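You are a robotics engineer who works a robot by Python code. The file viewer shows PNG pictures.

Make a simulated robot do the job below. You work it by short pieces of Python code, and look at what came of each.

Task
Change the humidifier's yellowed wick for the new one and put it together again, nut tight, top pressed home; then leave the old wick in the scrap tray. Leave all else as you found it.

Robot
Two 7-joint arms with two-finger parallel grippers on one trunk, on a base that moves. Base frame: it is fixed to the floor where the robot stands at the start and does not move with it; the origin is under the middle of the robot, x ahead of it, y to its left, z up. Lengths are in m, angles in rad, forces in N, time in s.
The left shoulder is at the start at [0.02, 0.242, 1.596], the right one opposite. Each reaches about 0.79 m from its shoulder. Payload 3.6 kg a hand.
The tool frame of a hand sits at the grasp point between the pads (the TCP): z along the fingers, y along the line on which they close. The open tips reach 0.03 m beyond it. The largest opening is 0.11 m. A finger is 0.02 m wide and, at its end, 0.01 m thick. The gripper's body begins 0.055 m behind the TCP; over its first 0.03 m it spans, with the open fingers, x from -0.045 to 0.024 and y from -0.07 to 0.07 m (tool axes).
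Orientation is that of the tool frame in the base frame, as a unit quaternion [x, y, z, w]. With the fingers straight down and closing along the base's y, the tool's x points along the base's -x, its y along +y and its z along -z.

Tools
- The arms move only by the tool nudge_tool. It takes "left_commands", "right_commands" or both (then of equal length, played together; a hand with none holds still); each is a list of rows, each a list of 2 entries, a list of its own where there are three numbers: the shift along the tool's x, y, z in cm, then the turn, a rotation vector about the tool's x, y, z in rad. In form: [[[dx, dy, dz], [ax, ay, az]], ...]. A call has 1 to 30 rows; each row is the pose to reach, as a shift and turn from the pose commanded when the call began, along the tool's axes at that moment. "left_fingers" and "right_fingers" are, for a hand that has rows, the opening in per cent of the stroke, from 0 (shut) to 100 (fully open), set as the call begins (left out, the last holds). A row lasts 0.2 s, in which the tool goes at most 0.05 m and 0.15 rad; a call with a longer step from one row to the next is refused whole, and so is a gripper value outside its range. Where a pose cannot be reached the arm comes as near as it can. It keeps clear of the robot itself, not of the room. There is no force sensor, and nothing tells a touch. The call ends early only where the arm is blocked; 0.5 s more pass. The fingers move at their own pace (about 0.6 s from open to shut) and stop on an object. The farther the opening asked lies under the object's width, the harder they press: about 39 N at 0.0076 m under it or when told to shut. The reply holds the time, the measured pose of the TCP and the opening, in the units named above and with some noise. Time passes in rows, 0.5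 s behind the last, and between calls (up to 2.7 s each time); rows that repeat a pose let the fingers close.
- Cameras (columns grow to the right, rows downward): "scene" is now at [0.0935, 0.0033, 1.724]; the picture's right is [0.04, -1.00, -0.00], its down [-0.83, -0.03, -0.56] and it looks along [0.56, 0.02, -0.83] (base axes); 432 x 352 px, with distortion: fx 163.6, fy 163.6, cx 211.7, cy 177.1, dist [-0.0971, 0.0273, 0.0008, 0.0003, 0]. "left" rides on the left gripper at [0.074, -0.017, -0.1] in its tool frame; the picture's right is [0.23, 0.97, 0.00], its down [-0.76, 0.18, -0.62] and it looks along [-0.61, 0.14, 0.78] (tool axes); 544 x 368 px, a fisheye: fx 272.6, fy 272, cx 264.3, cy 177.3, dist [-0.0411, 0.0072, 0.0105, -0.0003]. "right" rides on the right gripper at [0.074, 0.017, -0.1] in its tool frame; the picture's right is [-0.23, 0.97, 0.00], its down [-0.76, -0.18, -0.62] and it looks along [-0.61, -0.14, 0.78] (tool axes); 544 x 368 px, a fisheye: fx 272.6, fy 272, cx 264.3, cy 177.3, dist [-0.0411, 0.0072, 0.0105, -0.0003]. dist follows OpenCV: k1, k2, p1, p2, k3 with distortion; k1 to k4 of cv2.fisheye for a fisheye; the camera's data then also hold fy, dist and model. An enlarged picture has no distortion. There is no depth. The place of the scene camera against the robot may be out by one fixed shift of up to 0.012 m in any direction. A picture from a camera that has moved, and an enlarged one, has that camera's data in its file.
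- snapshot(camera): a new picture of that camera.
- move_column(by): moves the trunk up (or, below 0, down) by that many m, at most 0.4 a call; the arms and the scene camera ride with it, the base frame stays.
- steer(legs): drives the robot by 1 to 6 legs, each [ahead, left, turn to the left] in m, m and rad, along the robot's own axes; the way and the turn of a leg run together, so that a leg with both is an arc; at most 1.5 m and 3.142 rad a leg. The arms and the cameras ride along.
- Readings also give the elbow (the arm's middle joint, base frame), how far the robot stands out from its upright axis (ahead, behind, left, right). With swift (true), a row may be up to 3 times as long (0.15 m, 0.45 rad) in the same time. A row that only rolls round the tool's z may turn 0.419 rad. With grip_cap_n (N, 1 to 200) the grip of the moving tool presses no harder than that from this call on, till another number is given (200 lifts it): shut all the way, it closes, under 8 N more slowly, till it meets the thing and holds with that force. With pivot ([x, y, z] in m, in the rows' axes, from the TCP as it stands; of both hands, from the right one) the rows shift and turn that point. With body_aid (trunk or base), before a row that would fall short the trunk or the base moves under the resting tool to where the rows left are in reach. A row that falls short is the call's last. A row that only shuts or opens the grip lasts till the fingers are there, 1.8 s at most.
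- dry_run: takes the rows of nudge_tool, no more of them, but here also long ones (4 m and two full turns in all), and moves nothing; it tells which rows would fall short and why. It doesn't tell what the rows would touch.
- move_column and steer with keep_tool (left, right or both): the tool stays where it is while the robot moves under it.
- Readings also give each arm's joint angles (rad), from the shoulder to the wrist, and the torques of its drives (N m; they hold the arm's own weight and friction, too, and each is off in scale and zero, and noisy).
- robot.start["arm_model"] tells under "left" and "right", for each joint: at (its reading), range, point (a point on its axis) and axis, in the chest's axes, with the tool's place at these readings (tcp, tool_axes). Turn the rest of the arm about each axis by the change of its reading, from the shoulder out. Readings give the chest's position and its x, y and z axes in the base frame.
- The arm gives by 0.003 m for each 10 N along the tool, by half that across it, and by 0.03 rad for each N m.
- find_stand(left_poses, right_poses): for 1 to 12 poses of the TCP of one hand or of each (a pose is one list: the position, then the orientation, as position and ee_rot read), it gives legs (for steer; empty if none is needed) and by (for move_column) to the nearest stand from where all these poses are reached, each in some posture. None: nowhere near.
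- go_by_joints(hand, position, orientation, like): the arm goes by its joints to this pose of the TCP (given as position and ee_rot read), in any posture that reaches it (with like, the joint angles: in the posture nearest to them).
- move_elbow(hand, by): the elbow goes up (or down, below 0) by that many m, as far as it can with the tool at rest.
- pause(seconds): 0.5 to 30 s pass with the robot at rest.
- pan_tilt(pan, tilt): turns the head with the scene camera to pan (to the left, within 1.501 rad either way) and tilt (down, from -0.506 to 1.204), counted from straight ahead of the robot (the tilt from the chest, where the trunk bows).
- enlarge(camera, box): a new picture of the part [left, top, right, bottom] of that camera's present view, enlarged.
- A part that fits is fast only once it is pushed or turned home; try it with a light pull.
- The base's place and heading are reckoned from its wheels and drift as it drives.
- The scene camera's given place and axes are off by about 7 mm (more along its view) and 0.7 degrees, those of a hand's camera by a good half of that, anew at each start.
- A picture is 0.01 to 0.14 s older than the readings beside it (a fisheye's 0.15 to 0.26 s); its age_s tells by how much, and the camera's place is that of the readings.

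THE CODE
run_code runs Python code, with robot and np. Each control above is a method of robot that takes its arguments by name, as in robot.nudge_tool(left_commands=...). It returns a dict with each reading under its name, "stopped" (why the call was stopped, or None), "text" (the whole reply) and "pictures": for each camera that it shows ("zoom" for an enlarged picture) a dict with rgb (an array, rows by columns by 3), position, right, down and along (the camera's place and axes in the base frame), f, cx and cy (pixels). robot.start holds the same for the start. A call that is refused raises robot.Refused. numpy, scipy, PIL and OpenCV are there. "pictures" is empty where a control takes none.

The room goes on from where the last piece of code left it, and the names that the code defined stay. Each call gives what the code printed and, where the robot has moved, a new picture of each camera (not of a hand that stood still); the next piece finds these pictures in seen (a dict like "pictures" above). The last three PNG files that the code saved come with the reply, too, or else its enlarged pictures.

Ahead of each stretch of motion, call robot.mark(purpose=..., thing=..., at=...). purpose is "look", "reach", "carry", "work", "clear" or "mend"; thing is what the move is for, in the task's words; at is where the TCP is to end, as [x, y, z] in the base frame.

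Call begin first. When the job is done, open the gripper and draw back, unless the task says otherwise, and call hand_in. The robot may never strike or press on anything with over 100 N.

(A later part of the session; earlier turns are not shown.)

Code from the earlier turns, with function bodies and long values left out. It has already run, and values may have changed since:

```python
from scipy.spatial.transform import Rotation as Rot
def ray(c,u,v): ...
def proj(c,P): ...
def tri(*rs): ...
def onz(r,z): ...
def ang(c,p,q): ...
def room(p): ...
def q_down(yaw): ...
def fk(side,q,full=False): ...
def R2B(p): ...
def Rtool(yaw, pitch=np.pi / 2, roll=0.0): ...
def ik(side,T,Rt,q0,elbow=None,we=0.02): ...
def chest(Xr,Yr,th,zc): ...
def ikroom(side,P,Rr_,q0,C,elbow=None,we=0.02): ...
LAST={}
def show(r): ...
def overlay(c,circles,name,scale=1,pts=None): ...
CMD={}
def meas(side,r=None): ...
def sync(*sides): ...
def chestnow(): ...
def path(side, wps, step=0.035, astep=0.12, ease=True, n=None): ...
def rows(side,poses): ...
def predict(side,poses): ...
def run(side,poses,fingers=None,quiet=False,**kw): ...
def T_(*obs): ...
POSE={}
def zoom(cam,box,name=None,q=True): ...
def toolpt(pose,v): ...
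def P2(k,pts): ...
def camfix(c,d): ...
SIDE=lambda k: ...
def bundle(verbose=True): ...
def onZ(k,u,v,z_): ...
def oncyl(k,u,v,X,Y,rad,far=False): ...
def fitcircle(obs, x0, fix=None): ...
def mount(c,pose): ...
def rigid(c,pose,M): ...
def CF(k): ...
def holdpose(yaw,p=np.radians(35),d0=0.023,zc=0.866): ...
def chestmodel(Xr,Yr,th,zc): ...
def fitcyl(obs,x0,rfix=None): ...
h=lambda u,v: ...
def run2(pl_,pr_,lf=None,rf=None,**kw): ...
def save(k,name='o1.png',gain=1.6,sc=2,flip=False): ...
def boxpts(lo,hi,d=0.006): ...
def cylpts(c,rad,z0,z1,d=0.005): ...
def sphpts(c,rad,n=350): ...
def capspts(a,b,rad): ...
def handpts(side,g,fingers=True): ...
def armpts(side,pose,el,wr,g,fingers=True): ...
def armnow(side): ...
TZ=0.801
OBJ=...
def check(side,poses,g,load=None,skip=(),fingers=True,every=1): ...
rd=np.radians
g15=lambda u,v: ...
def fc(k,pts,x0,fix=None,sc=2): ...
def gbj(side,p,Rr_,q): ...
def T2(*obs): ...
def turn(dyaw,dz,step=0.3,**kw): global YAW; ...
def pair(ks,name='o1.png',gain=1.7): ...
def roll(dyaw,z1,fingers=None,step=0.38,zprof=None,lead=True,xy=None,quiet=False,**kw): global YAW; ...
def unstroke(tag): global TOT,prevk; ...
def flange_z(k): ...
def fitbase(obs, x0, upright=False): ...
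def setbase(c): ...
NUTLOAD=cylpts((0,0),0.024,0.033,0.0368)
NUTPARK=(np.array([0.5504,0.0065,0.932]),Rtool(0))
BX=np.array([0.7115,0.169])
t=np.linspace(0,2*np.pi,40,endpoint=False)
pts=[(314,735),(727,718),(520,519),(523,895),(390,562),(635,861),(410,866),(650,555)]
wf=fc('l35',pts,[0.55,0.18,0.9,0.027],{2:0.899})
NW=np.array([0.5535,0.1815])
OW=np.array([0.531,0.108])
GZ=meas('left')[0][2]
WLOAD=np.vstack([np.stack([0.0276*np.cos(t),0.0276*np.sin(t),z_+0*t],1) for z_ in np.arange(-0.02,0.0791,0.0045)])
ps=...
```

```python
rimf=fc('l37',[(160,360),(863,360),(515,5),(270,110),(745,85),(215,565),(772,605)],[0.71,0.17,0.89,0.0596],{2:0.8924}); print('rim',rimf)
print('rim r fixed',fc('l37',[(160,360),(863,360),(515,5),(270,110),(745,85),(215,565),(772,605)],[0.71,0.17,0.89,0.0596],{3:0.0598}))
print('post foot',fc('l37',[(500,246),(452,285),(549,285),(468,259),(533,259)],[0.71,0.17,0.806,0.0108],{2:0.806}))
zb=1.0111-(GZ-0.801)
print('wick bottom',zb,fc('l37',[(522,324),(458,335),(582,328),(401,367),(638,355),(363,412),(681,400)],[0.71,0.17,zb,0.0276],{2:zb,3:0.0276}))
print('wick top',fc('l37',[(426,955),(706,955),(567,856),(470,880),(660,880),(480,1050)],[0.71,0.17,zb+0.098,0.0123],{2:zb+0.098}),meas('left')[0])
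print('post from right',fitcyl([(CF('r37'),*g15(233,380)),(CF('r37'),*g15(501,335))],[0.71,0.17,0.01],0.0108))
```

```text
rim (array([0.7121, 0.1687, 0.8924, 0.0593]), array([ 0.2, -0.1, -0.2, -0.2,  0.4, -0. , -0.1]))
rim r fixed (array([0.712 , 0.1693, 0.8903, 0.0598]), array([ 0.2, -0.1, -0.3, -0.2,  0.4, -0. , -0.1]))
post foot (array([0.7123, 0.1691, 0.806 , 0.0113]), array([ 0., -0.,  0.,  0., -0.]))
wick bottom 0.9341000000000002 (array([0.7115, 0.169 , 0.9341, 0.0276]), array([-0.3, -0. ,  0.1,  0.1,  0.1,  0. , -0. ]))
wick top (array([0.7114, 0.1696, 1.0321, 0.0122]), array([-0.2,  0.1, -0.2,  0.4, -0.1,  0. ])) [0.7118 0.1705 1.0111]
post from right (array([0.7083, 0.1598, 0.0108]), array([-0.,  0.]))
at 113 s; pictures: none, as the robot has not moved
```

```python
Ry=CMD['left'][1]; c_=np.array([0.7120,0.1695])
ps=[(np.array([c_[0],c_[1],z_]),Ry) for z_ in (1.004,0.994,0.985,0.978,0.971,0.962)]
r=run('left',ps)
if abs(meas('left')[0][2]-0.962)<0.002:
    ps=[(np.array([c_[0]-0.0003,c_[1],z_]),Ry) for z_ in (0.95,0.93,0.91,0.895,0.887,0.8825)]
    r=run('left',ps)
zoom('right',[240,170,330,230],'r38'); zoom('left',[180,40,370,220],'l38')
save('r38','o1.png',1.5,1.5); save('l38','o2.png',1.4,1.5)
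```

```text
stopped: None t 115.0
  left room [0.7127 0.1696 0.9619] gap 0.0533 elbow [0.4264 0.2034 1.1508] q [0.805, -0.108, -0.475, 0.942, 0.951, -2.07, 2.232] tq [15.8, -2.92, 2.36, 5.19, 0.14, -0.01, -0.08]
  right room [0.7054 0.0867 0.8756] gap 0.1101 elbow [ 0.5295 -0.2712  1.1088] q [0.639, 0.234, -1.044, 0.977, 1.785, -0.62, -1.049] tq [12.04, 0.24, 5.22, 3.78, 0.34, 0.33, -0.03]
  robot x, y, heading [0.202, -0.122, 0.04]
  stands out [0.591, 0.297, 0.301, 0.368]
  chest position [0.2204, -0.1238, 1.3556]
  chest axes [[0.9985, 0.0379, -0.0394], [-0.0379, 0.9993, 0.0], [0.0393, 0.0015, 0.9992]]
  head pan, tilt [0.042, 0.974]
  track err mm [ 0.7  0.1 -0.1] rad [ 0.001  0.004 -0.002]
stopped: None t 116.5
  left room [0.7104 0.1685 0.8823] gap 0.0533 elbow [0.4386 0.1918 1.1623] q [0.859, -0.145, -0.574, 0.559, 0.81, -1.616, 1.995] tq [15.25, -2.83, 1.71, 4.75, 0.19, 0.06, -0.16]
  right room [0.7054 0.0868 0.8755] gap 0.1101 elbow [ 0.5295 -0.2712  1.1088] q [0.639, 0.234, -1.044, 0.977, 1.785, -0.62, -1.049] tq [12.27, -0.37, 4.62, 3.72, 0.35, 0.27, -0.05]
  robot x, y, heading [0.202, -0.122, 0.04]
  stands out [0.59, 0.297, 0.302, 0.368]
  chest position [0.2205, -0.1237, 1.3556]
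  chest axes [[0.9985, 0.0379, -0.0394], [-0.0379, 0.9993, 0.0], [0.0394, 0.0015, 0.9992]]
  head pan, tilt [0.042, 0.974]
  track err mm [-1.3 -1.  -0.2] rad [ 0.001  0.001 -0.002]
at 117 s; pictures: scene, left, o1.png, o2.png
```

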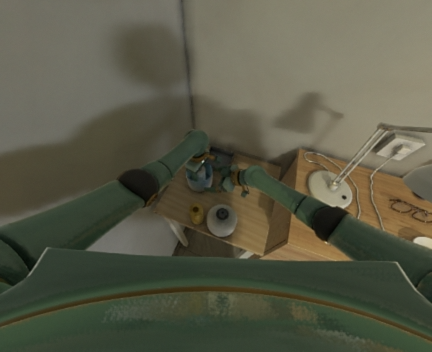

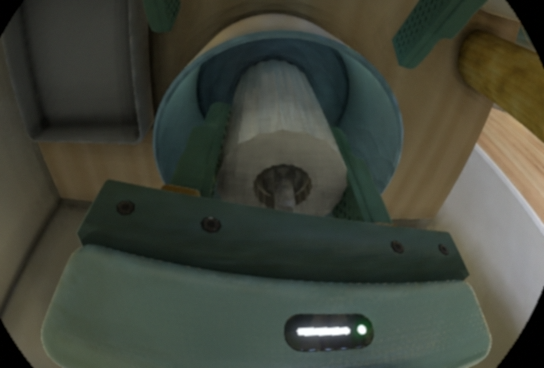

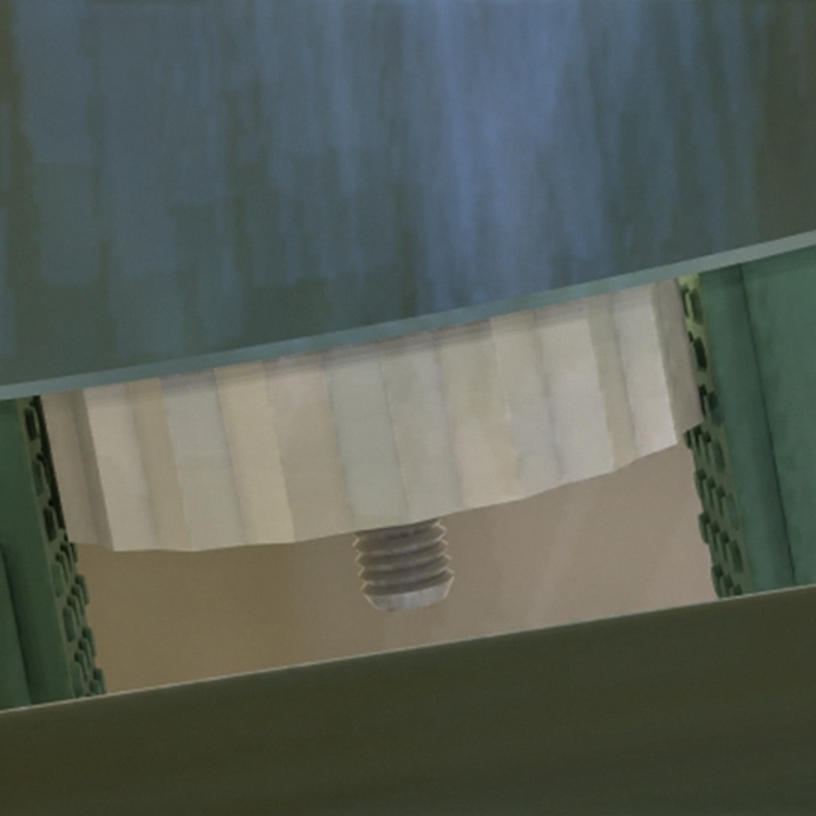

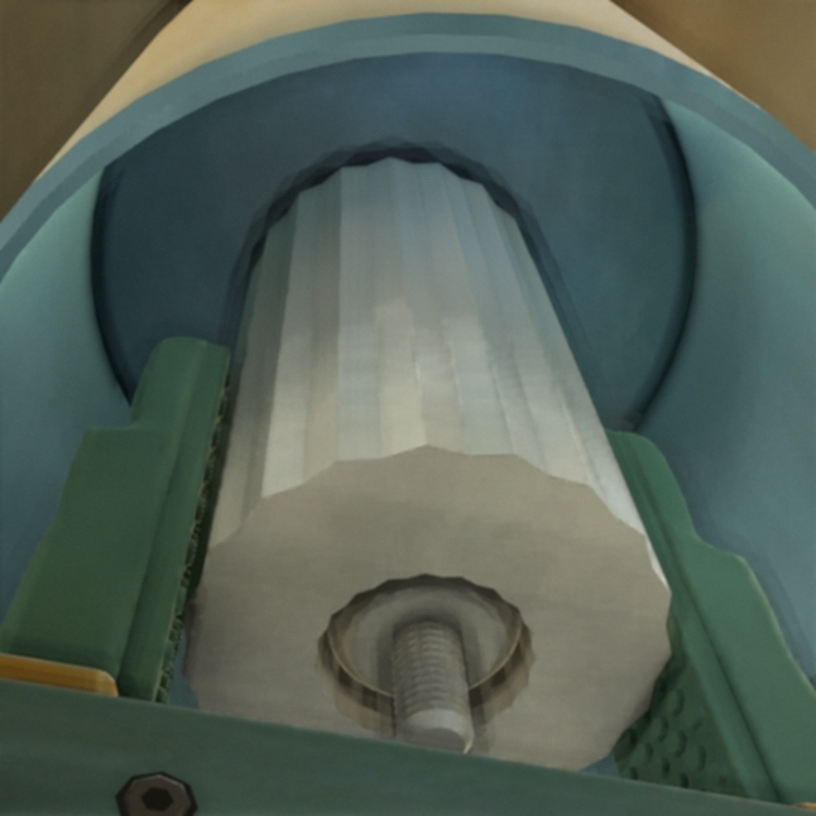

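```python
print('new top',oncyl('r38',*g15(405,521),0.710,0.165,0.0272),'old top',oncyl('r33',*g15(430,606),0.710,0.165,0.0272))
OBJ['stack']=cylpts(BX,0.0276,0.81,0.904)
c_=CMD['left'][0]
robot.mark(purpose='clear',thing='new wick',at=R2B((c_[0],c_[1],0.96)).tolist())
r=run('left',[(c_+[0.001,0.0003,-0.001],Ry)],fingers=59,grip_cap_n=200,quiet=True)
ps=path('left',[((0.712,0.1695,0.958),None)],step=0.03)
C0=CMD['left']; CMD['left']=ps[-1]
psb=path('left',[((0.63,0.155,0.972),Rtool(rd(50))),((0.565,0.075,0.968),Rtool(rd(15))),((0.55,0.02,0.958),Rtool(0)),((NUTPARK[0][0]-0.0005,NUTPARK[0][1],0.951),Rtool(0))],step=0.035,astep=0.135); CMD['left']=C0
check('left',ps+psb,0.065)
r=run('left',ps,quiet=True)
zoom('left',[180,10,370,200],'l39'); zoom('right',[240,170,330,230],'r39')
robot.mark(purpose='reach',thing='nut',at=R2B(NUTPARK[0]).tolist())
r=run('left',psb,fingers=50); YAW=0.0
zoom('left',[215,70,335,190],'l40')
save('l39','o1.png',1.4,2); save('r39','o2.png',1.5,1.5); save('l40','o3.png',1.6,1.5)
```

```text
new top [0.7046 0.1383 0.9078] old top [0.7052 0.1382 0.904 ]
  track err mm [-2.1 -0.4 -0.6] rad [ 0.001  0.004 -0.002]
rows 18 ik err 0 joint margin (np.float64(0.24), 'j6', 13) end q [ 0.38 -0.08 -0.89  1.64  1.19 -2.47  1.6 ] elbow [0.3204 0.168  1.0702]
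{('arm', 'base'): (0.008, 0), ('arm', 'tray'): (0.05, 0), ('arm', 'stem'): (0.011, 6), ('arm', 'post'): (0.022, 2), ('arm', 'stack'): (0.004, 0), ('arm', 'right'): (0.019, 12), ('arm', 'table'): (0.056, 0), ('arm', 'old'): (0.032, 15), ('arm', 'nut'): (0.012, 16), ('arm', 'top'): (0.028, 17)}
  track err mm [-0.1  1.2  0.1] rad [-0.     0.003 -0.002]
stopped: None t 121.7
  left room [0.5494 0.0059 0.9514] gap 0.0554 elbow [0.3221 0.1694 1.071 ] q [0.398, -0.072, -0.904, 1.644, 1.215, -2.473, 1.621] tq [9.17, -6.78, 2.58, 4.86, 0.05, 0.14, -0.14]
  right room [0.7053 0.0867 0.8757] gap 0.1101 elbow [ 0.5296 -0.2728  1.1068] q [0.641, 0.236, -1.045, 0.979, 1.784, -0.62, -1.047] tq [11.97, 0.14, 5.04, 4.2, 0.29, 0.32, -0.07]
  robot x, y, heading [0.202, -0.122, 0.04]
  stands out [0.571, 0.297, 0.303, 0.369]
  chest position [0.2185, -0.1246, 1.3544]
  chest axes [[0.9985, 0.0379, -0.0394], [-0.0379, 0.9993, 0.0], [0.0394, 0.0015, 0.9992]]
  head pan, tilt [0.042, 0.974]
  track err mm [-0.5 -0.6  0.4] rad [ 0.002  0.    -0.001]
at 122 s; pictures: scene, left, o1.png, o2.png, o3.png
```

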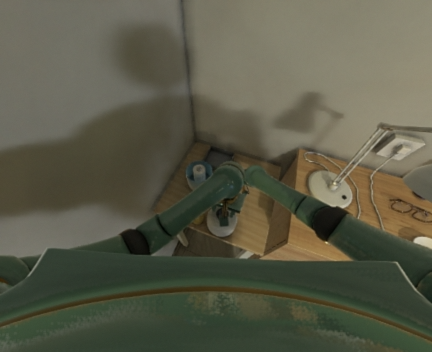

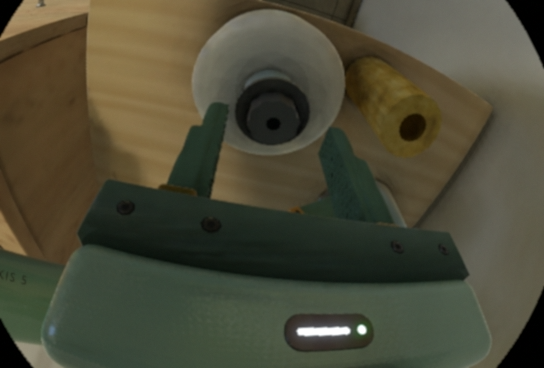

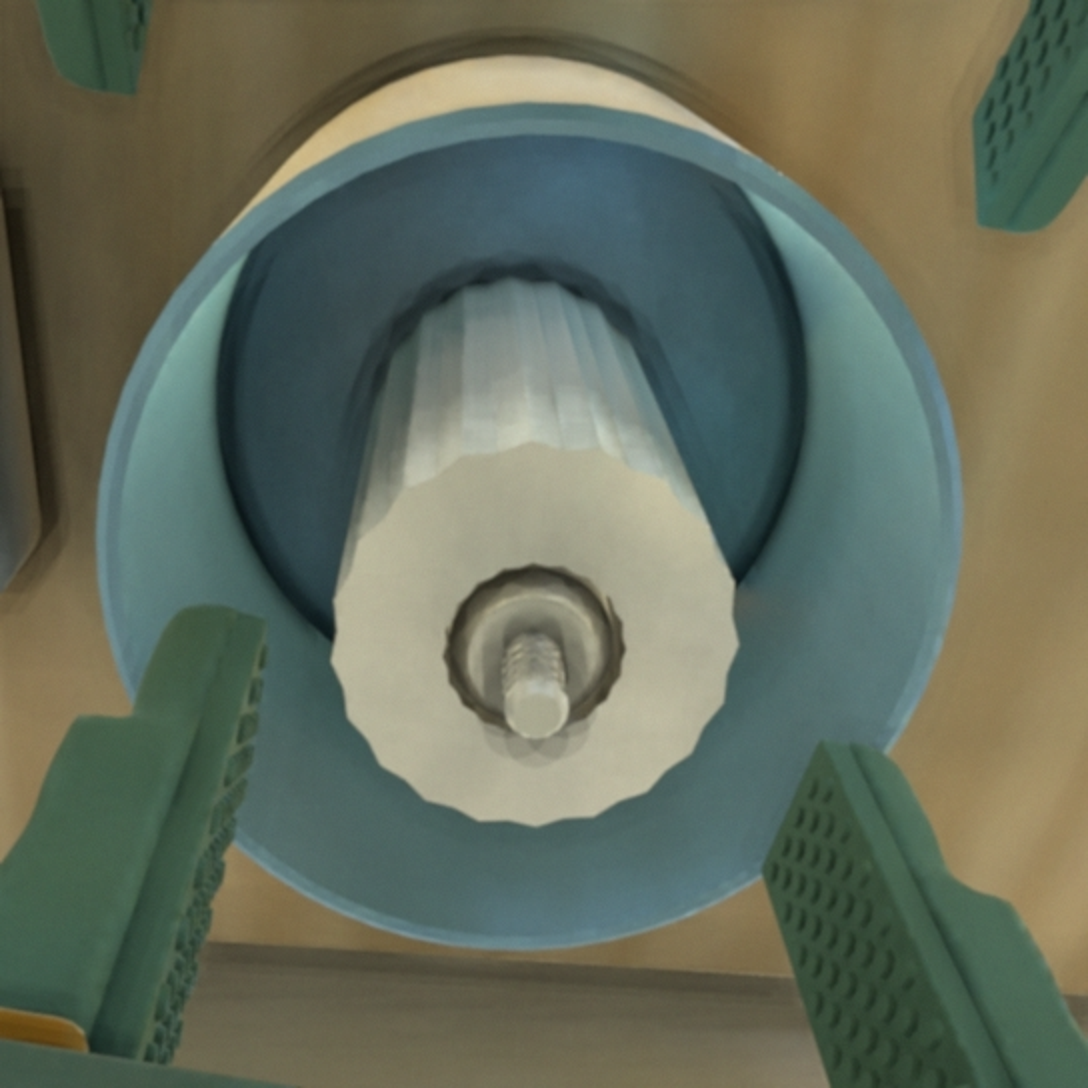

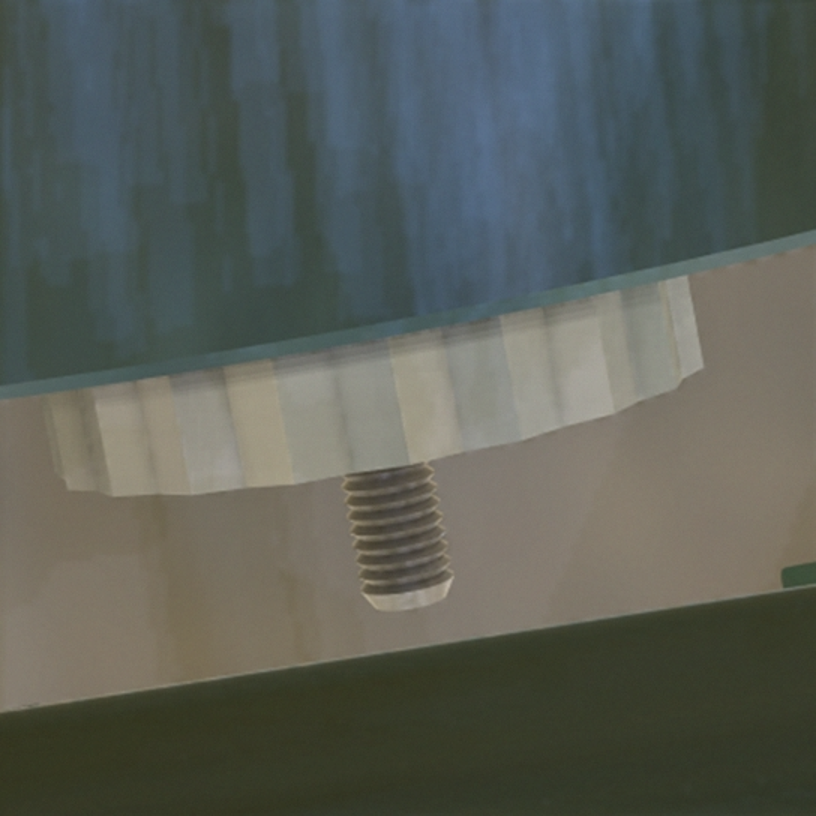

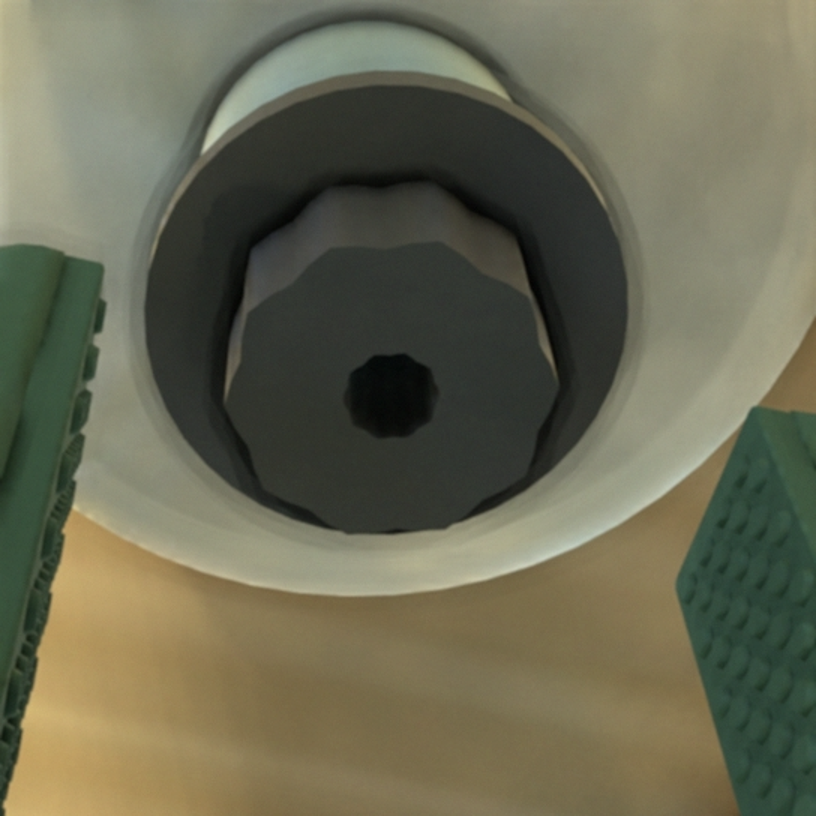

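```python
print('new top',oncyl('r39',*g15(408,462),0.710,0.165,0.0272))
print('stem',onZ('l39',*h(537,715),0.9225),fc('l39',[(98,540),(962,530),(540,102),(520,950),(215,240),(780,175),(890,750),(235,845)],[0.71,0.17,0.89,0.0596],{2:0.8924}),POSE['l39'][0][0])
f1=fc('l40',[(385,85),(145,310),(627,300),(215,472),(560,462),(205,162),(560,152)],[0.55,0.0,0.9,0.024],{3:0.024},sc=1.5); print(f1)
c_=onZ('l40',*g15(391,395),f1[0][2]+0.0161); print(c_,meas('left')[0])
```

```text
new top [0.7035 0.1386 0.9038]
stem [0.7112 0.1688 0.9225] (array([0.7113, 0.1687, 0.8924, 0.06  ]), array([-0.2,  0. , -0. ,  0. ,  0.2, -0.1,  0. ,  0. ])) [0.7119 0.1707 0.9581]
(array([0.5509, 0.0047, 0.8985, 0.024 ]), array([-0. , -0.1,  0. , -0. ,  0. ,  0.1, -0.1]))
[0.5497 0.0045 0.9146] [0.5494 0.0059 0.9514]
at 122 s; pictures: none, as the robot has not moved
```

```python
BX=np.array([0.7113,0.1688]); del OBJ['nut']
NP=np.array([0.5503,0.005])
r=run('left',path('left',[((NP[0],NP[1],0.932),None)],n=3),fingers=40,quiet=True)
r=run('left',[CMD['left']],fingers=0,quiet=True); print(LAST['left_finger_gap'],meas('left')[0])
zoom('left',[215,70,335,190],'l41')
ps=path('left',[((NP[0],NP[1],0.953),None),((0.565,0.075,0.968),Rtool(rd(18))),((0.63,0.155,0.974),Rtool(rd(60))),((0.69,0.168,0.972),Rtool(rd(105))),((BX[0],BX[1],0.969),Rtool(rd(120))),((BX[0],BX[1],0.963),Rtool(rd(122)))],step=0.035,astep=0.135)
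check('left',ps,0.028,NUTLOAD)
robot.mark(purpose='carry',thing='nut',at=R2B((BX[0],BX[1],0.946)).tolist())
r=run('left',ps); YAW=122.0
zoom('right',[240,170,330,230],'r42'); zoom('left',[180,10,370,200],'l42')
save('l42','o1.png',1.4,2); save('r42','o2.png',1.5,1.5); pair(['l29','l41'],'o3.png')
```

```text
track err mm [ 0.  -0.6  0.2] rad [0.004 0.003 0.001]
  track err mm [ 0.1 -0.7  0.7] rad [0.002 0.002 0.001]
0.0271 [0.5504 0.0043 0.9327]
rows 18 ik err 0 joint margin (np.float64(0.09), 'j7', 17) end q [ 0.78 -0.17 -0.35  0.95  0.83 -2.1   2.91] elbow [0.4224 0.1858 1.1456]
{('arm', 'top'): (0.015, 0), ('arm', 'old'): (0.036, 2), ('arm', 'right'): (0.033, 4), ('load', 'top'): (0.008, 0), ('load', 'old'): (0.03, 2), ('load', 'right'): (0.033, 4), ('load', 'base'): (0.044, 13), ('arm', 'base'): (0.05, 13), ('load', 'stack'): (0.022, 17), ('arm', 'stack'): (0.029, 17), ('arm', 'stem'): (0.014, 17), ('load', 'stem'): (0.004, 17), ('load', 'post'): (0.023, 17), ('arm', 'post'): (0.03, 17)}
stopped: None t 127.4
  left room [0.7112 0.1693 0.9636] gap 0.0267 elbow [0.4245 0.1834 1.1473] q [0.766, -0.178, -0.323, 0.96, 0.805, -2.1, 2.902] tq [15.3, -4.23, 0.91, 4.82, 0.11, 0.02, -0.13]
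  right room [0.7052 0.0868 0.8757] gap 0.1101 elbow [ 0.527  -0.2721  1.1052] q [0.639, 0.234, -1.044, 0.976, 1.787, -0.62, -1.051] tq [11.98, -0.07, 5.02, 3.98, 0.31, 0.3, -0.05]
  robot x, y, heading [0.202, -0.122, 0.04]
  stands out [0.589, 0.297, 0.304, 0.368]
  chest position [0.2188, -0.1245, 1.3553]
  chest axes [[0.9985, 0.0378, -0.0392], [-0.0379, 0.9993, 0.0], [0.0392, 0.0015, 0.9992]]
  head pan, tilt [0.042, 0.974]
  track err mm [-0.1  0.5  0.6] rad [ 0.     0.    -0.001]
at 127 s; pictures: scene, left, o1.png, o2.png, o3.png
```

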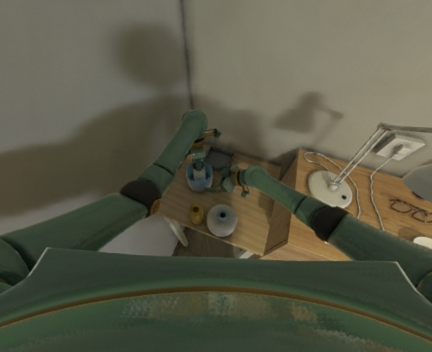

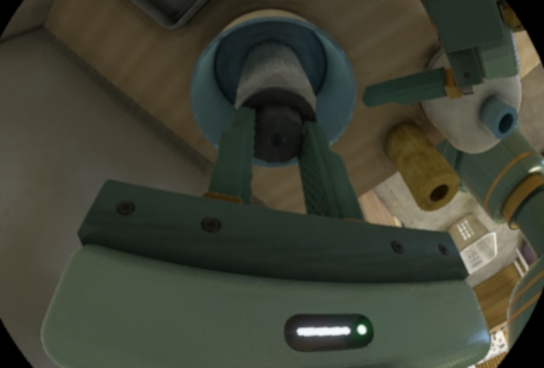

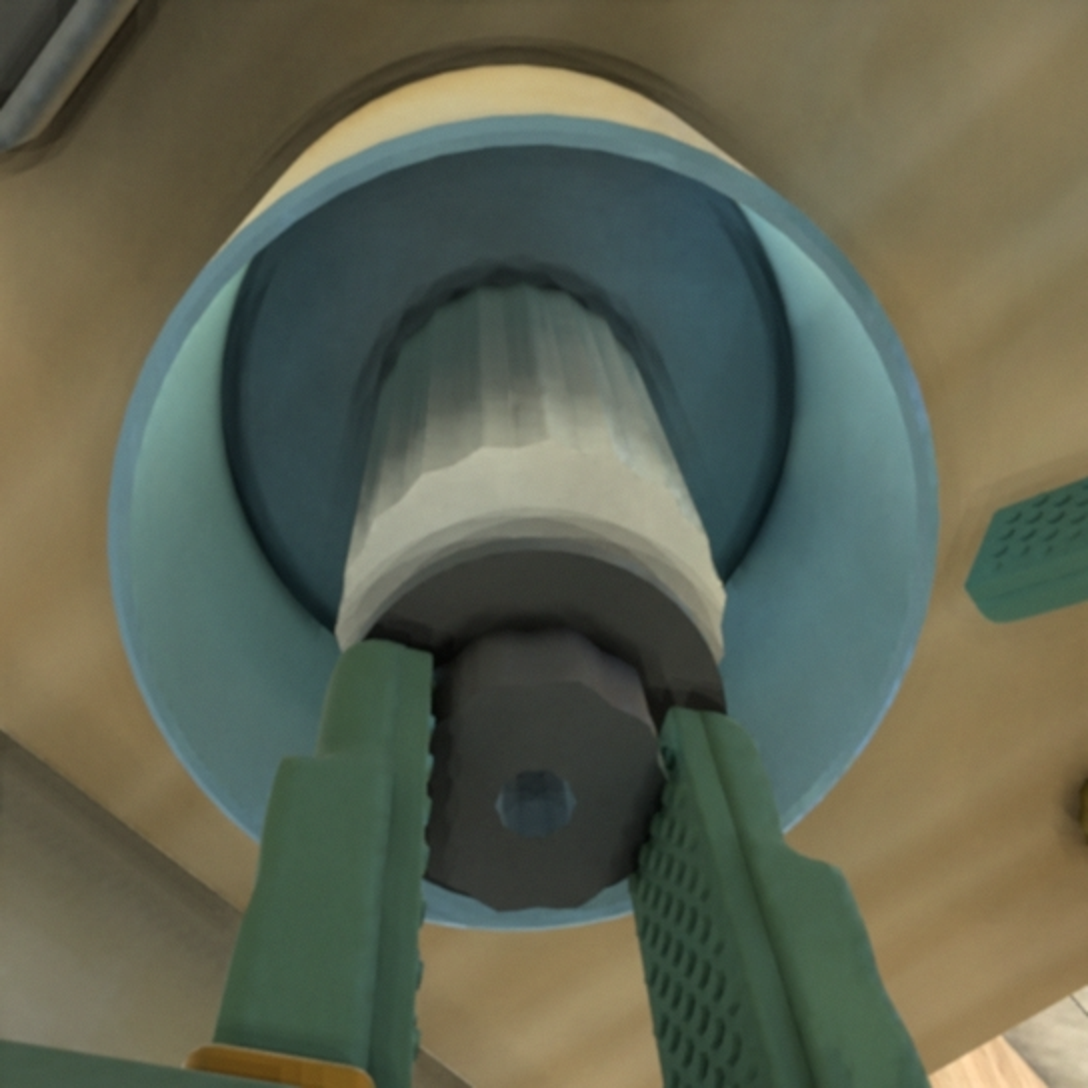

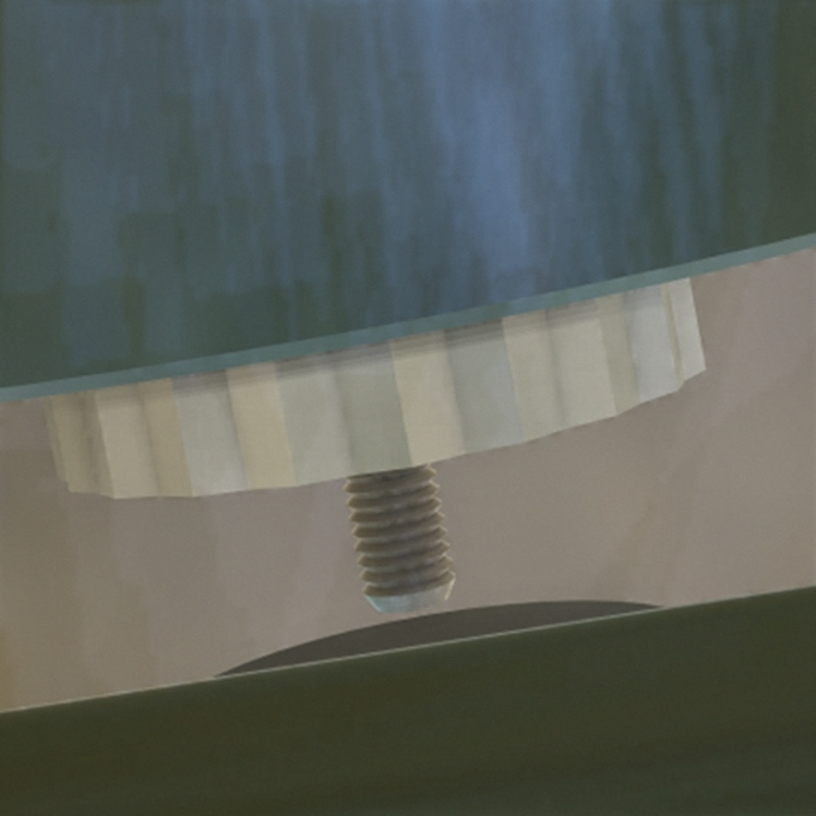

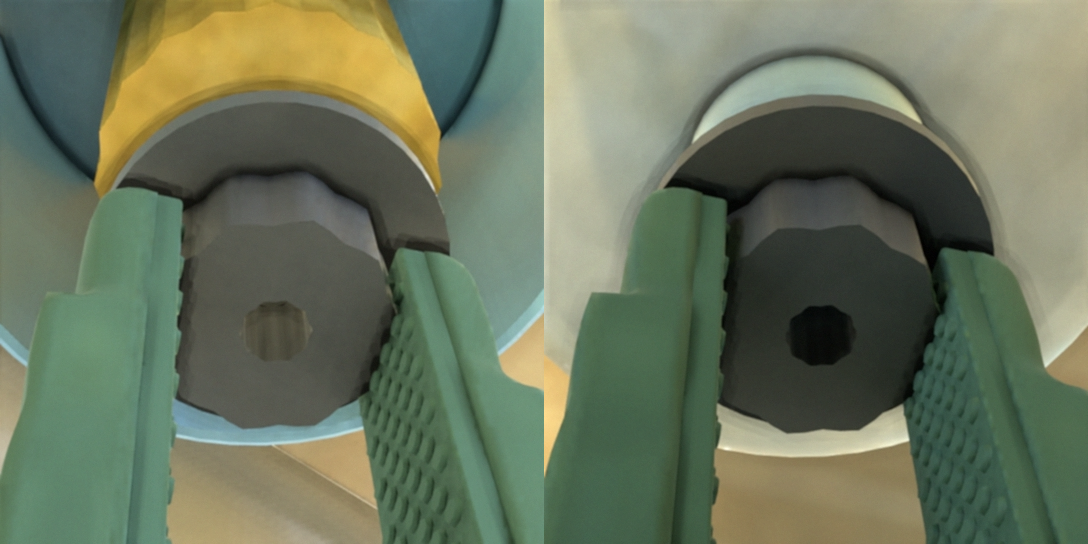

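```python
rimf=fc('l42',[(108,540),(940,520),(535,114),(520,931),(240,232),(755,178),(790,828),(255,840)],[0.71,0.17,0.89,0.0596],{2:0.8924}); print('rim',rimf)
zf=0.9636-0.0368+0.004
print('flange',fc('l42',[(535,549),(385,620),(675,612),(724,700),(450,563),(610,564)],[0.71,0.17,zf,0.024],{2:zf,3:0.024}),fc('l42',[(535,549),(385,620),(675,612),(724,700),(450,563),(610,564)],[0.71,0.17,zf,0.024],{3:0.024}))
print('hole',onZ('l42',*h(535,803),zf+0.0161), 'ref hole l29',onZ('l29',*g15(415,497),0.9702-0.0368+0.0201)-POSE['l29'][0][0],'now',onZ('l42',*h(535,803),zf+0.0161)-POSE['l42'][0][0])
st=onZ('r42',*g15(409,603),0.9225); print('stem by right cam',st)
o,d=[room(v) for v in ray(CF('r42'),*g15(409,603))]; st=o+d*(0.166-o[1])/d[1]; print(st)
for dz in (0.003,0.004,0.005): print(fc('r42',[(217,675),(300,642),(400,616),(540,601),(660,606)],[st[0],st[1],st[2]+dz,0.024],{2:st[2]+dz,3:0.024},sc=1.5))
```

```text
rim (array([0.7121, 0.1685, 0.8924, 0.0592]), array([ 0.1,  0.2, -0. ,  0.1, -0.1, -0. , -0.2, -0. ]))
flange (array([0.711 , 0.1701, 0.9308, 0.024 ]), array([ 0.2, -0.7, -0.5,  0. ,  0.5,  0.1])) (array([0.7099, 0.1707, 0.9272, 0.024 ]), array([ 0.1, -0.5, -0.5,  0.3,  0.6, -0. ]))
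hole [0.712  0.169  0.9469] ref hole l29 [ 0.0008 -0.0009 -0.0167] now [ 0.0007 -0.0003 -0.0167]
stem by right cam [0.7113 0.1767 0.9225]
[0.7096 0.166  0.9201]
(array([0.7078, 0.1501, 0.9231, 0.024 ]), array([-0.3,  0.1,  0.3, -0. , -0.2]))
(array([0.7084, 0.1545, 0.9241, 0.024 ]), array([-0.3,  0.1,  0.3, -0.1, -0.2]))
(array([0.709 , 0.1589, 0.9251, 0.024 ]), array([-0.2,  0.1,  0.3, -0.1, -0.1]))
at 127 s; pictures: none, as the robot has not moved
```

```python
Ry=CMD['left'][1]; c_=np.array([0.7113,0.1686])
r=run('left',[(np.array([c_[0],c_[1],z_]),Ry) for z_ in (0.961,0.9585,0.956,0.954)])
zoom('right',[240,170,330,230],'r43'); save('r43','o1.png',1.5,1.5)
if meas('left')[0][2]<0.9557 and LAST['left_joint torques'][0]>13.8:
    r=run('left',[(np.array([c_[0],c_[1],z_]),Ry) for z_ in (0.951,0.9475,0.9442)])
    zoom('right',[240,170,330,230],'r44'); save('r44','o2.png',1.5,1.5); zoom('left',[215,80,335,200],'l44'); save('l44','o3.png',1.6,1.5)
```

```text
stopped: None t 128.4
  left room [0.711  0.1683 0.955 ] gap 0.0267 elbow [0.4245 0.1834 1.1473] q [0.766, -0.175, -0.337, 0.93, 0.789, -2.054, 2.883] tq [15.22, -3.31, 1.07, 5.82, 0.11, 0.02, -0.13]
  right room [0.7054 0.0867 0.8756] gap 0.1101 elbow [ 0.527  -0.2721  1.1052] q [0.639, 0.234, -1.044, 0.976, 1.787, -0.62, -1.051] tq [12.3, 0.38, 5.04, 3.54, 0.33, 0.3, 0.01]
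  robot x, y, heading [0.202, -0.122, 0.04]
  stands out [0.589, 0.297, 0.304, 0.368]
  chest position [0.219, -0.1246, 1.3552]
  chest axes [[0.9985, 0.0378, -0.0393], [-0.0379, 0.9993, 0.0], [0.0393, 0.0015, 0.9992]]
  head pan, tilt [0.042, 0.974]
  track err mm [-0.3 -0.3  1. ] rad [-0.001  0.003 -0.002]
stopped: None t 129.3
  left room [0.711  0.1686 0.9456] gap 0.0267 elbow [0.4214 0.1871 1.1474] q [0.771, -0.171, -0.347, 0.892, 0.777, -2.005, 2.857] tq [14.72, -4.13, 0.31, 3.92, 0.01, 0.26, -0.05]
  right room [0.7049 0.0867 0.8758] gap 0.1101 elbow [ 0.527  -0.2721  1.1052] q [0.639, 0.234, -1.044, 0.976, 1.787, -0.62, -1.051] tq [11.96, -0.21, 5.2, 3.79, 0.28, 0.32, -0.05]
  robot x, y, heading [0.202, -0.122, 0.04]
  stands out [0.589, 0.297, 0.304, 0.368]
  chest position [0.2184, -0.1245, 1.3553]
  chest axes [[0.9985, 0.0379, -0.0389], [-0.0379, 0.9993, -0.0001], [0.0388, 0.0015, 0.9992]]
  head pan, tilt [0.042, 0.974]
  track err mm [-0.3 -0.   1.4] rad [-0.004 -0.    -0.002]
at 129 s; pictures: scene, left, o1.png, o2.png, o3.png
```

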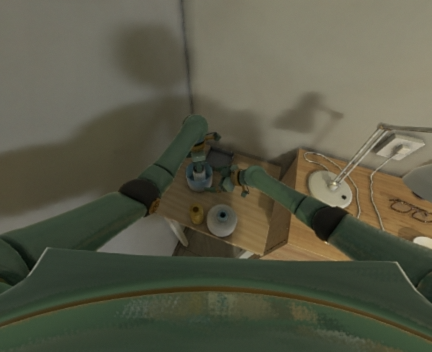

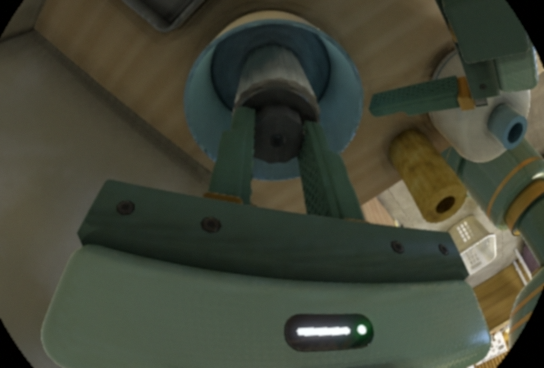

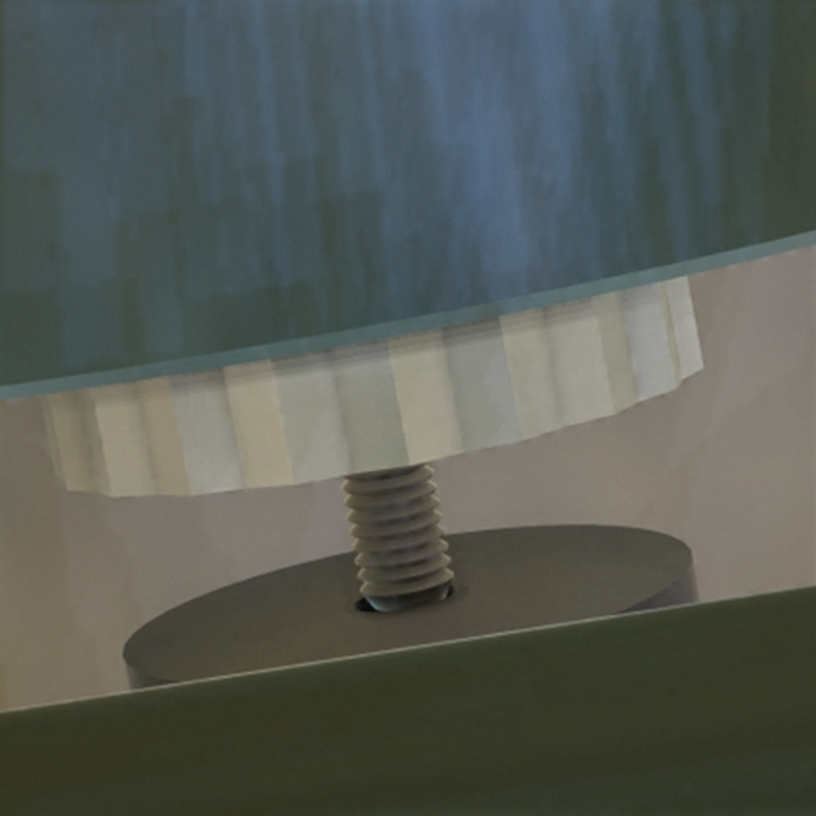

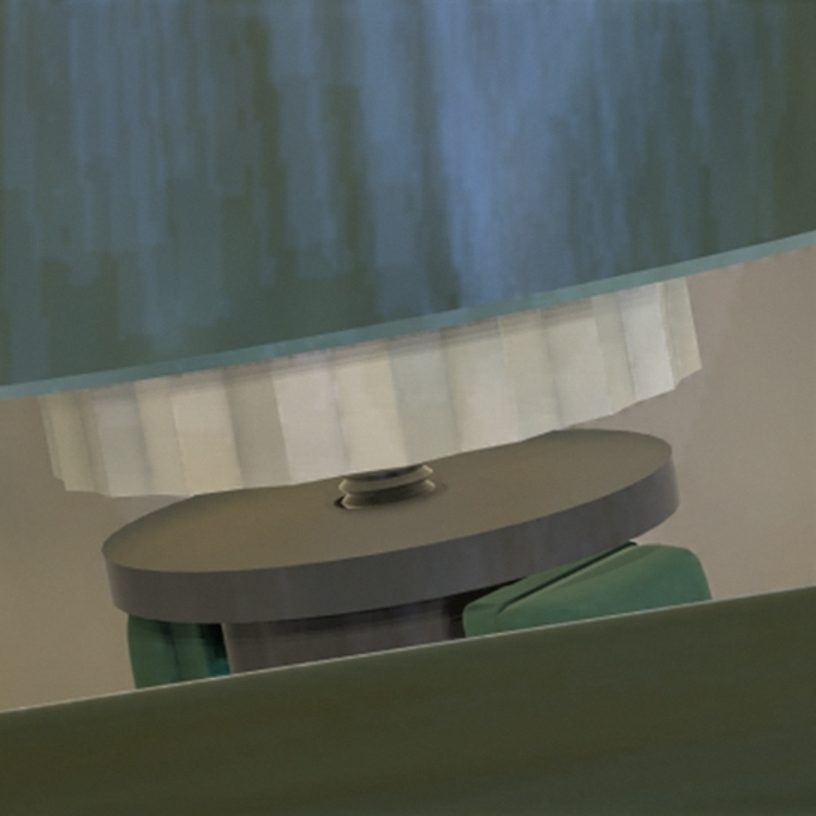

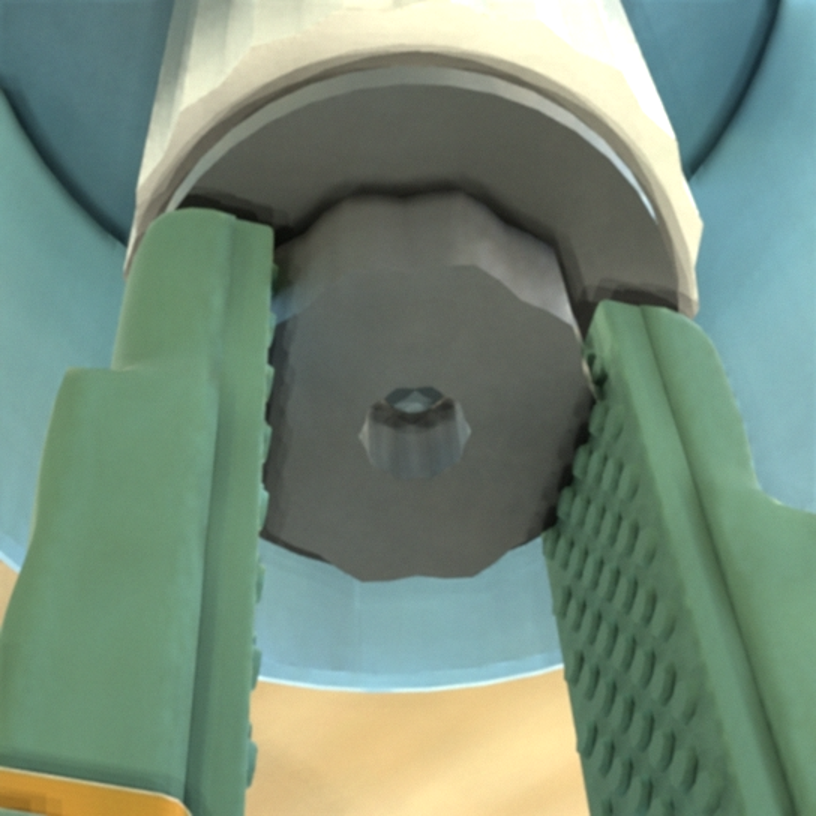

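```python
robot.mark(purpose='work',thing='nut',at=R2B((BX[0],BX[1],0.941)).tolist())
r=roll(-216,0.9408,step=0.3,zprof=lambda a:min(1,0.76*min(1,a/0.15)+0.24*a)); TIN=216
print(LAST['stands out'])
zoom('right',[240,170,330,230],'r45'); zoom('left',[215,80,335,200],'l45')
pair(['r44','r45'],'o1.png'); pair(['l44','l45'],'o2.png')
```

```text
t 132.5 stop None YAW -94.0 z 0.9455 err mm [-0.   0.8  4.7] rad [ 0.002 -0.004  0.001] gaps 0.0267 0.1101 elbow [0.4307 0.239  1.1675] 
   q [0.909, 0.028, -0.876, 0.895, 1.232, -1.864, -0.737] tq [13.49, -2.66, 2.69, 2.97, 0.02, 0.52, -0.16] R [0.706  0.0869 0.8771] [12.44, 0.43, 4.88, 4.14, 0.31, 0.33, -0.02]
[0.589, 0.297, 0.309, 0.369]
at 132 s; pictures: scene, left, o1.png, o2.png
```

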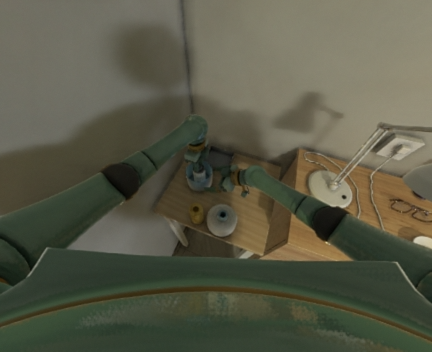

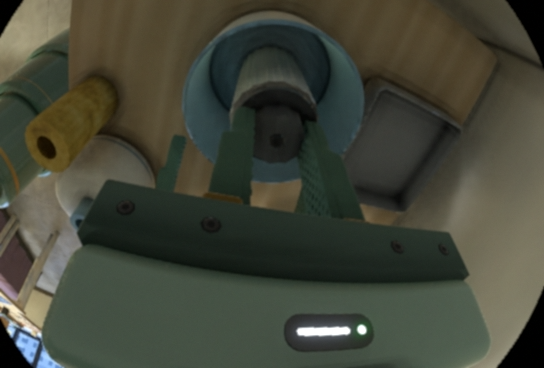

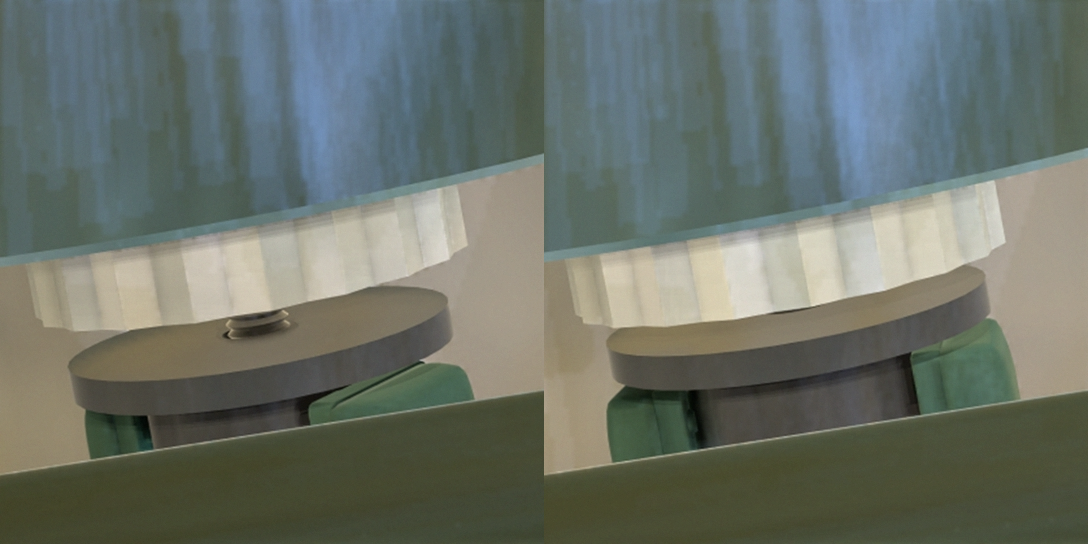

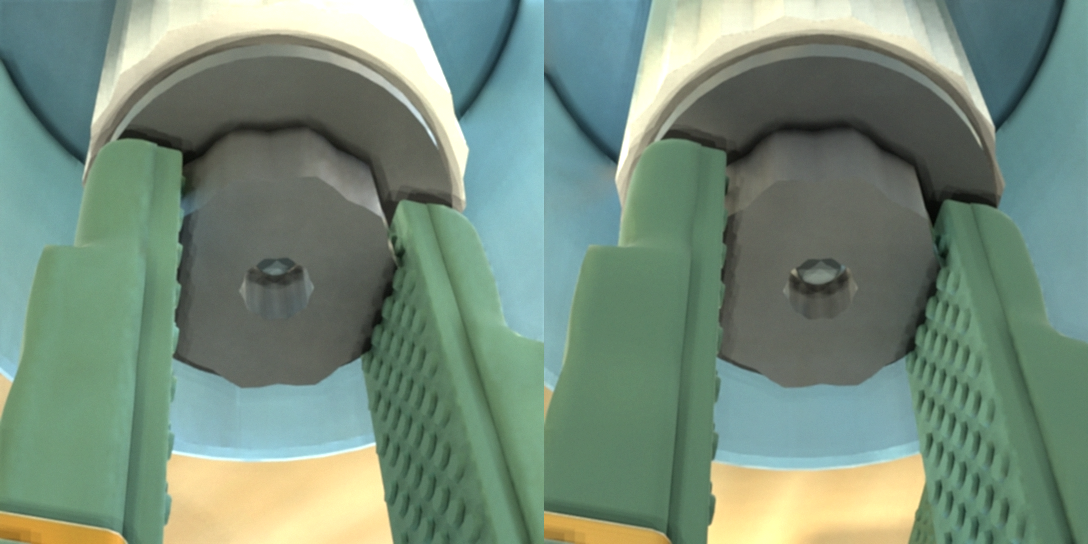

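```python
prevk='45'
def instroke(tag,ang=288,y0=122):
    global TIN,prevk
    z0=0.9405+0.0048-TIN/360*0.00125
    r=roll(y0-YAW,z0,fingers=42,zprof=lambda a:min(1,3*a))
    if r['stopped']: return
    r=roll(-ang,z0-ang/360*0.00125-0.0005,fingers=0); TIN+=ang
    print(LAST['stands out'],'TIN',TIN)
    zoom('right',[240,170,330,230],'r'+tag); zoom('left',[215,80,335,200],'l'+tag)
    pair(['r'+prevk,'r'+tag],'o1.png'); pair(['l'+prevk,'l'+tag],'o2.png'); prevk=tag
instroke('46')
```

```text
t 135.5 stop None YAW 122.0 z 0.9445 err mm [-0.1 -1.4 -0. ] rad [0.001 0.004 0.007] gaps 0.0457 0.1101 elbow [0.4218 0.1882 1.1448] 
   q [0.773, -0.161, -0.377, 0.897, 0.801, -2.007, 2.882] tq [14.68, -4.19, 1.23, 5.12, -0.02, 0.03, -0.15] R [0.7072 0.0872 0.8753] [12.15, -0.01, 5.06, 4.05, 0.34, 0.31, 0.0]
t 139.3 stop None YAW -166.0 z 0.9435 err mm [-0.8  0.4  0.4] rad [-0.001 -0.002  0.002] gaps 0.0286 0.1101 elbow [0.4364 0.2475 1.1731] 
   q [0.942, 0.058, -0.976, 0.904, 1.311, -1.824, -1.97] tq [14.66, -3.01, 3.64, 3.28, 0.4, 0.09, -0.12] R [0.7072 0.0874 0.8752] [12.2, 0.04, 5.11, 4.24, 0.33, 0.27, 0.0]
[0.63, 0.297, 0.315, 0.369] TIN 504
at 139 s; pictures: scene, left, o1.png, o2.png
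```

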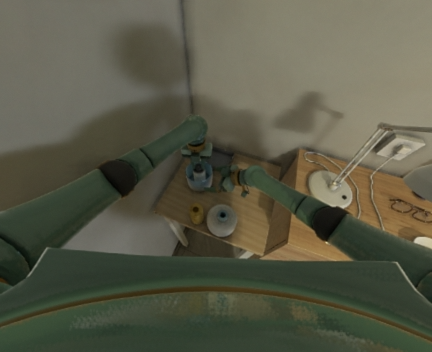

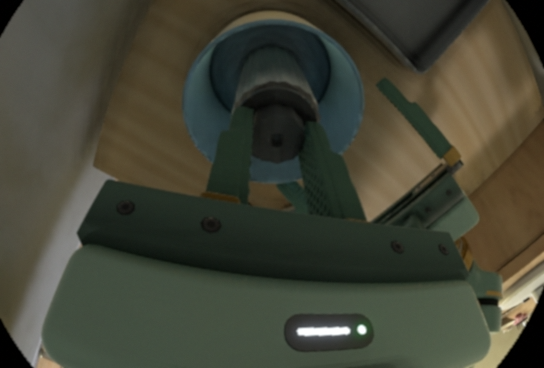

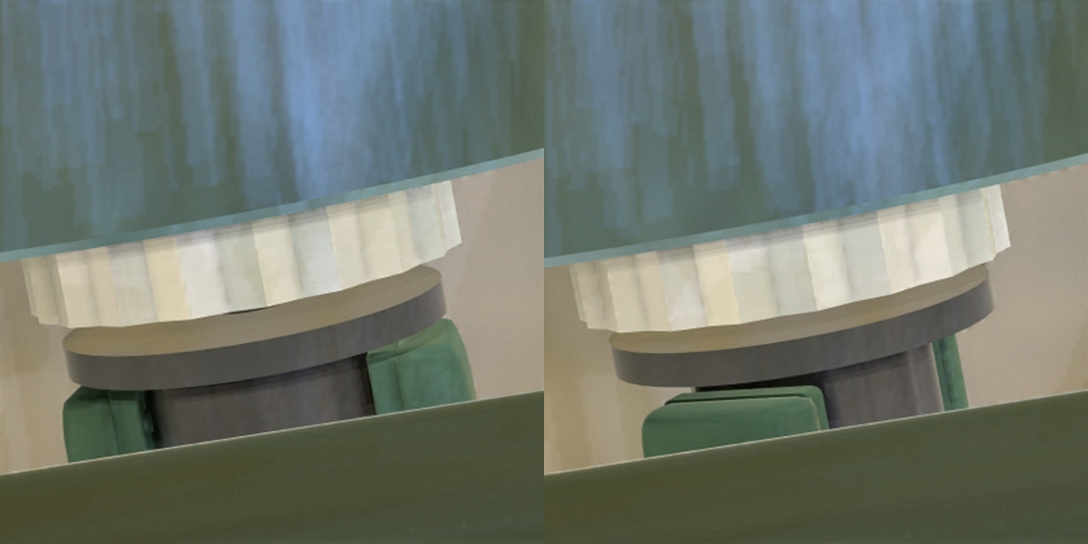

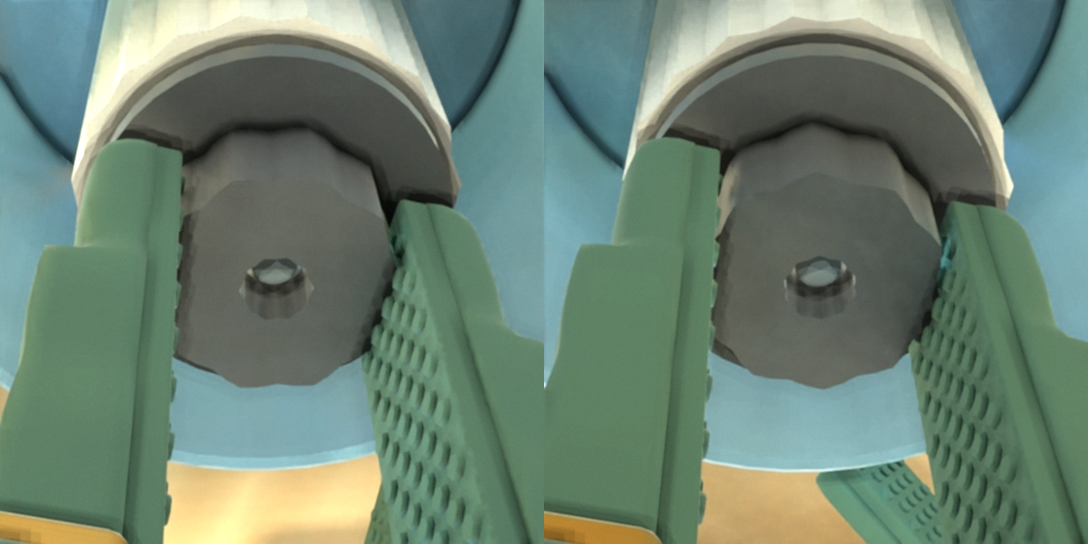

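```python
r=run('left',[CMD['left']],fingers=42,quiet=True)
r=robot.move_elbow(hand='left',by=-0.02); show(r)
print(meas('left')[0]-CMD['left'][0],Rot.from_matrix(meas('left')[1]@CMD['left'][1].T).as_rotvec())
```

```text
track err mm [ 0.6  0.1 -0.4] rad [-0.001 -0.002  0.002]
stopped: None t 140.8
  left room [0.712  0.1685 0.9428] gap 0.0465 elbow [0.4316 0.2292 1.1583] q [0.867, -0.007, -0.764, 0.895, 1.147, -1.901, -2.021] tq [15.52, -2.65, 3.39, 4.52, -0.04, 0.05, -0.09]
  right room [0.7072 0.0871 0.8754] gap 0.1101 elbow [ 0.5272 -0.2698  1.1098] q [0.639, 0.234, -1.044, 0.976, 1.787, -0.62, -1.051] tq [11.99, -0.16, 5.35, 3.85, 0.38, 0.26, -0.06]
  robot x, y, heading [0.202, -0.122, 0.04]
  stands out [0.63, 0.297, 0.307, 0.368]
  chest position [0.2192, -0.1235, 1.3553]
  chest axes [[0.9985, 0.0378, -0.0393], [-0.0379, 0.9993, 0.0001], [0.0393, 0.0013, 0.9992]]
  head pan, tilt [0.042, 0.974]
[ 0.0007 -0.0001 -0.0003] [-0.0077 -0.0021  0.0017]
at 141 s; pictures: scene, left
```

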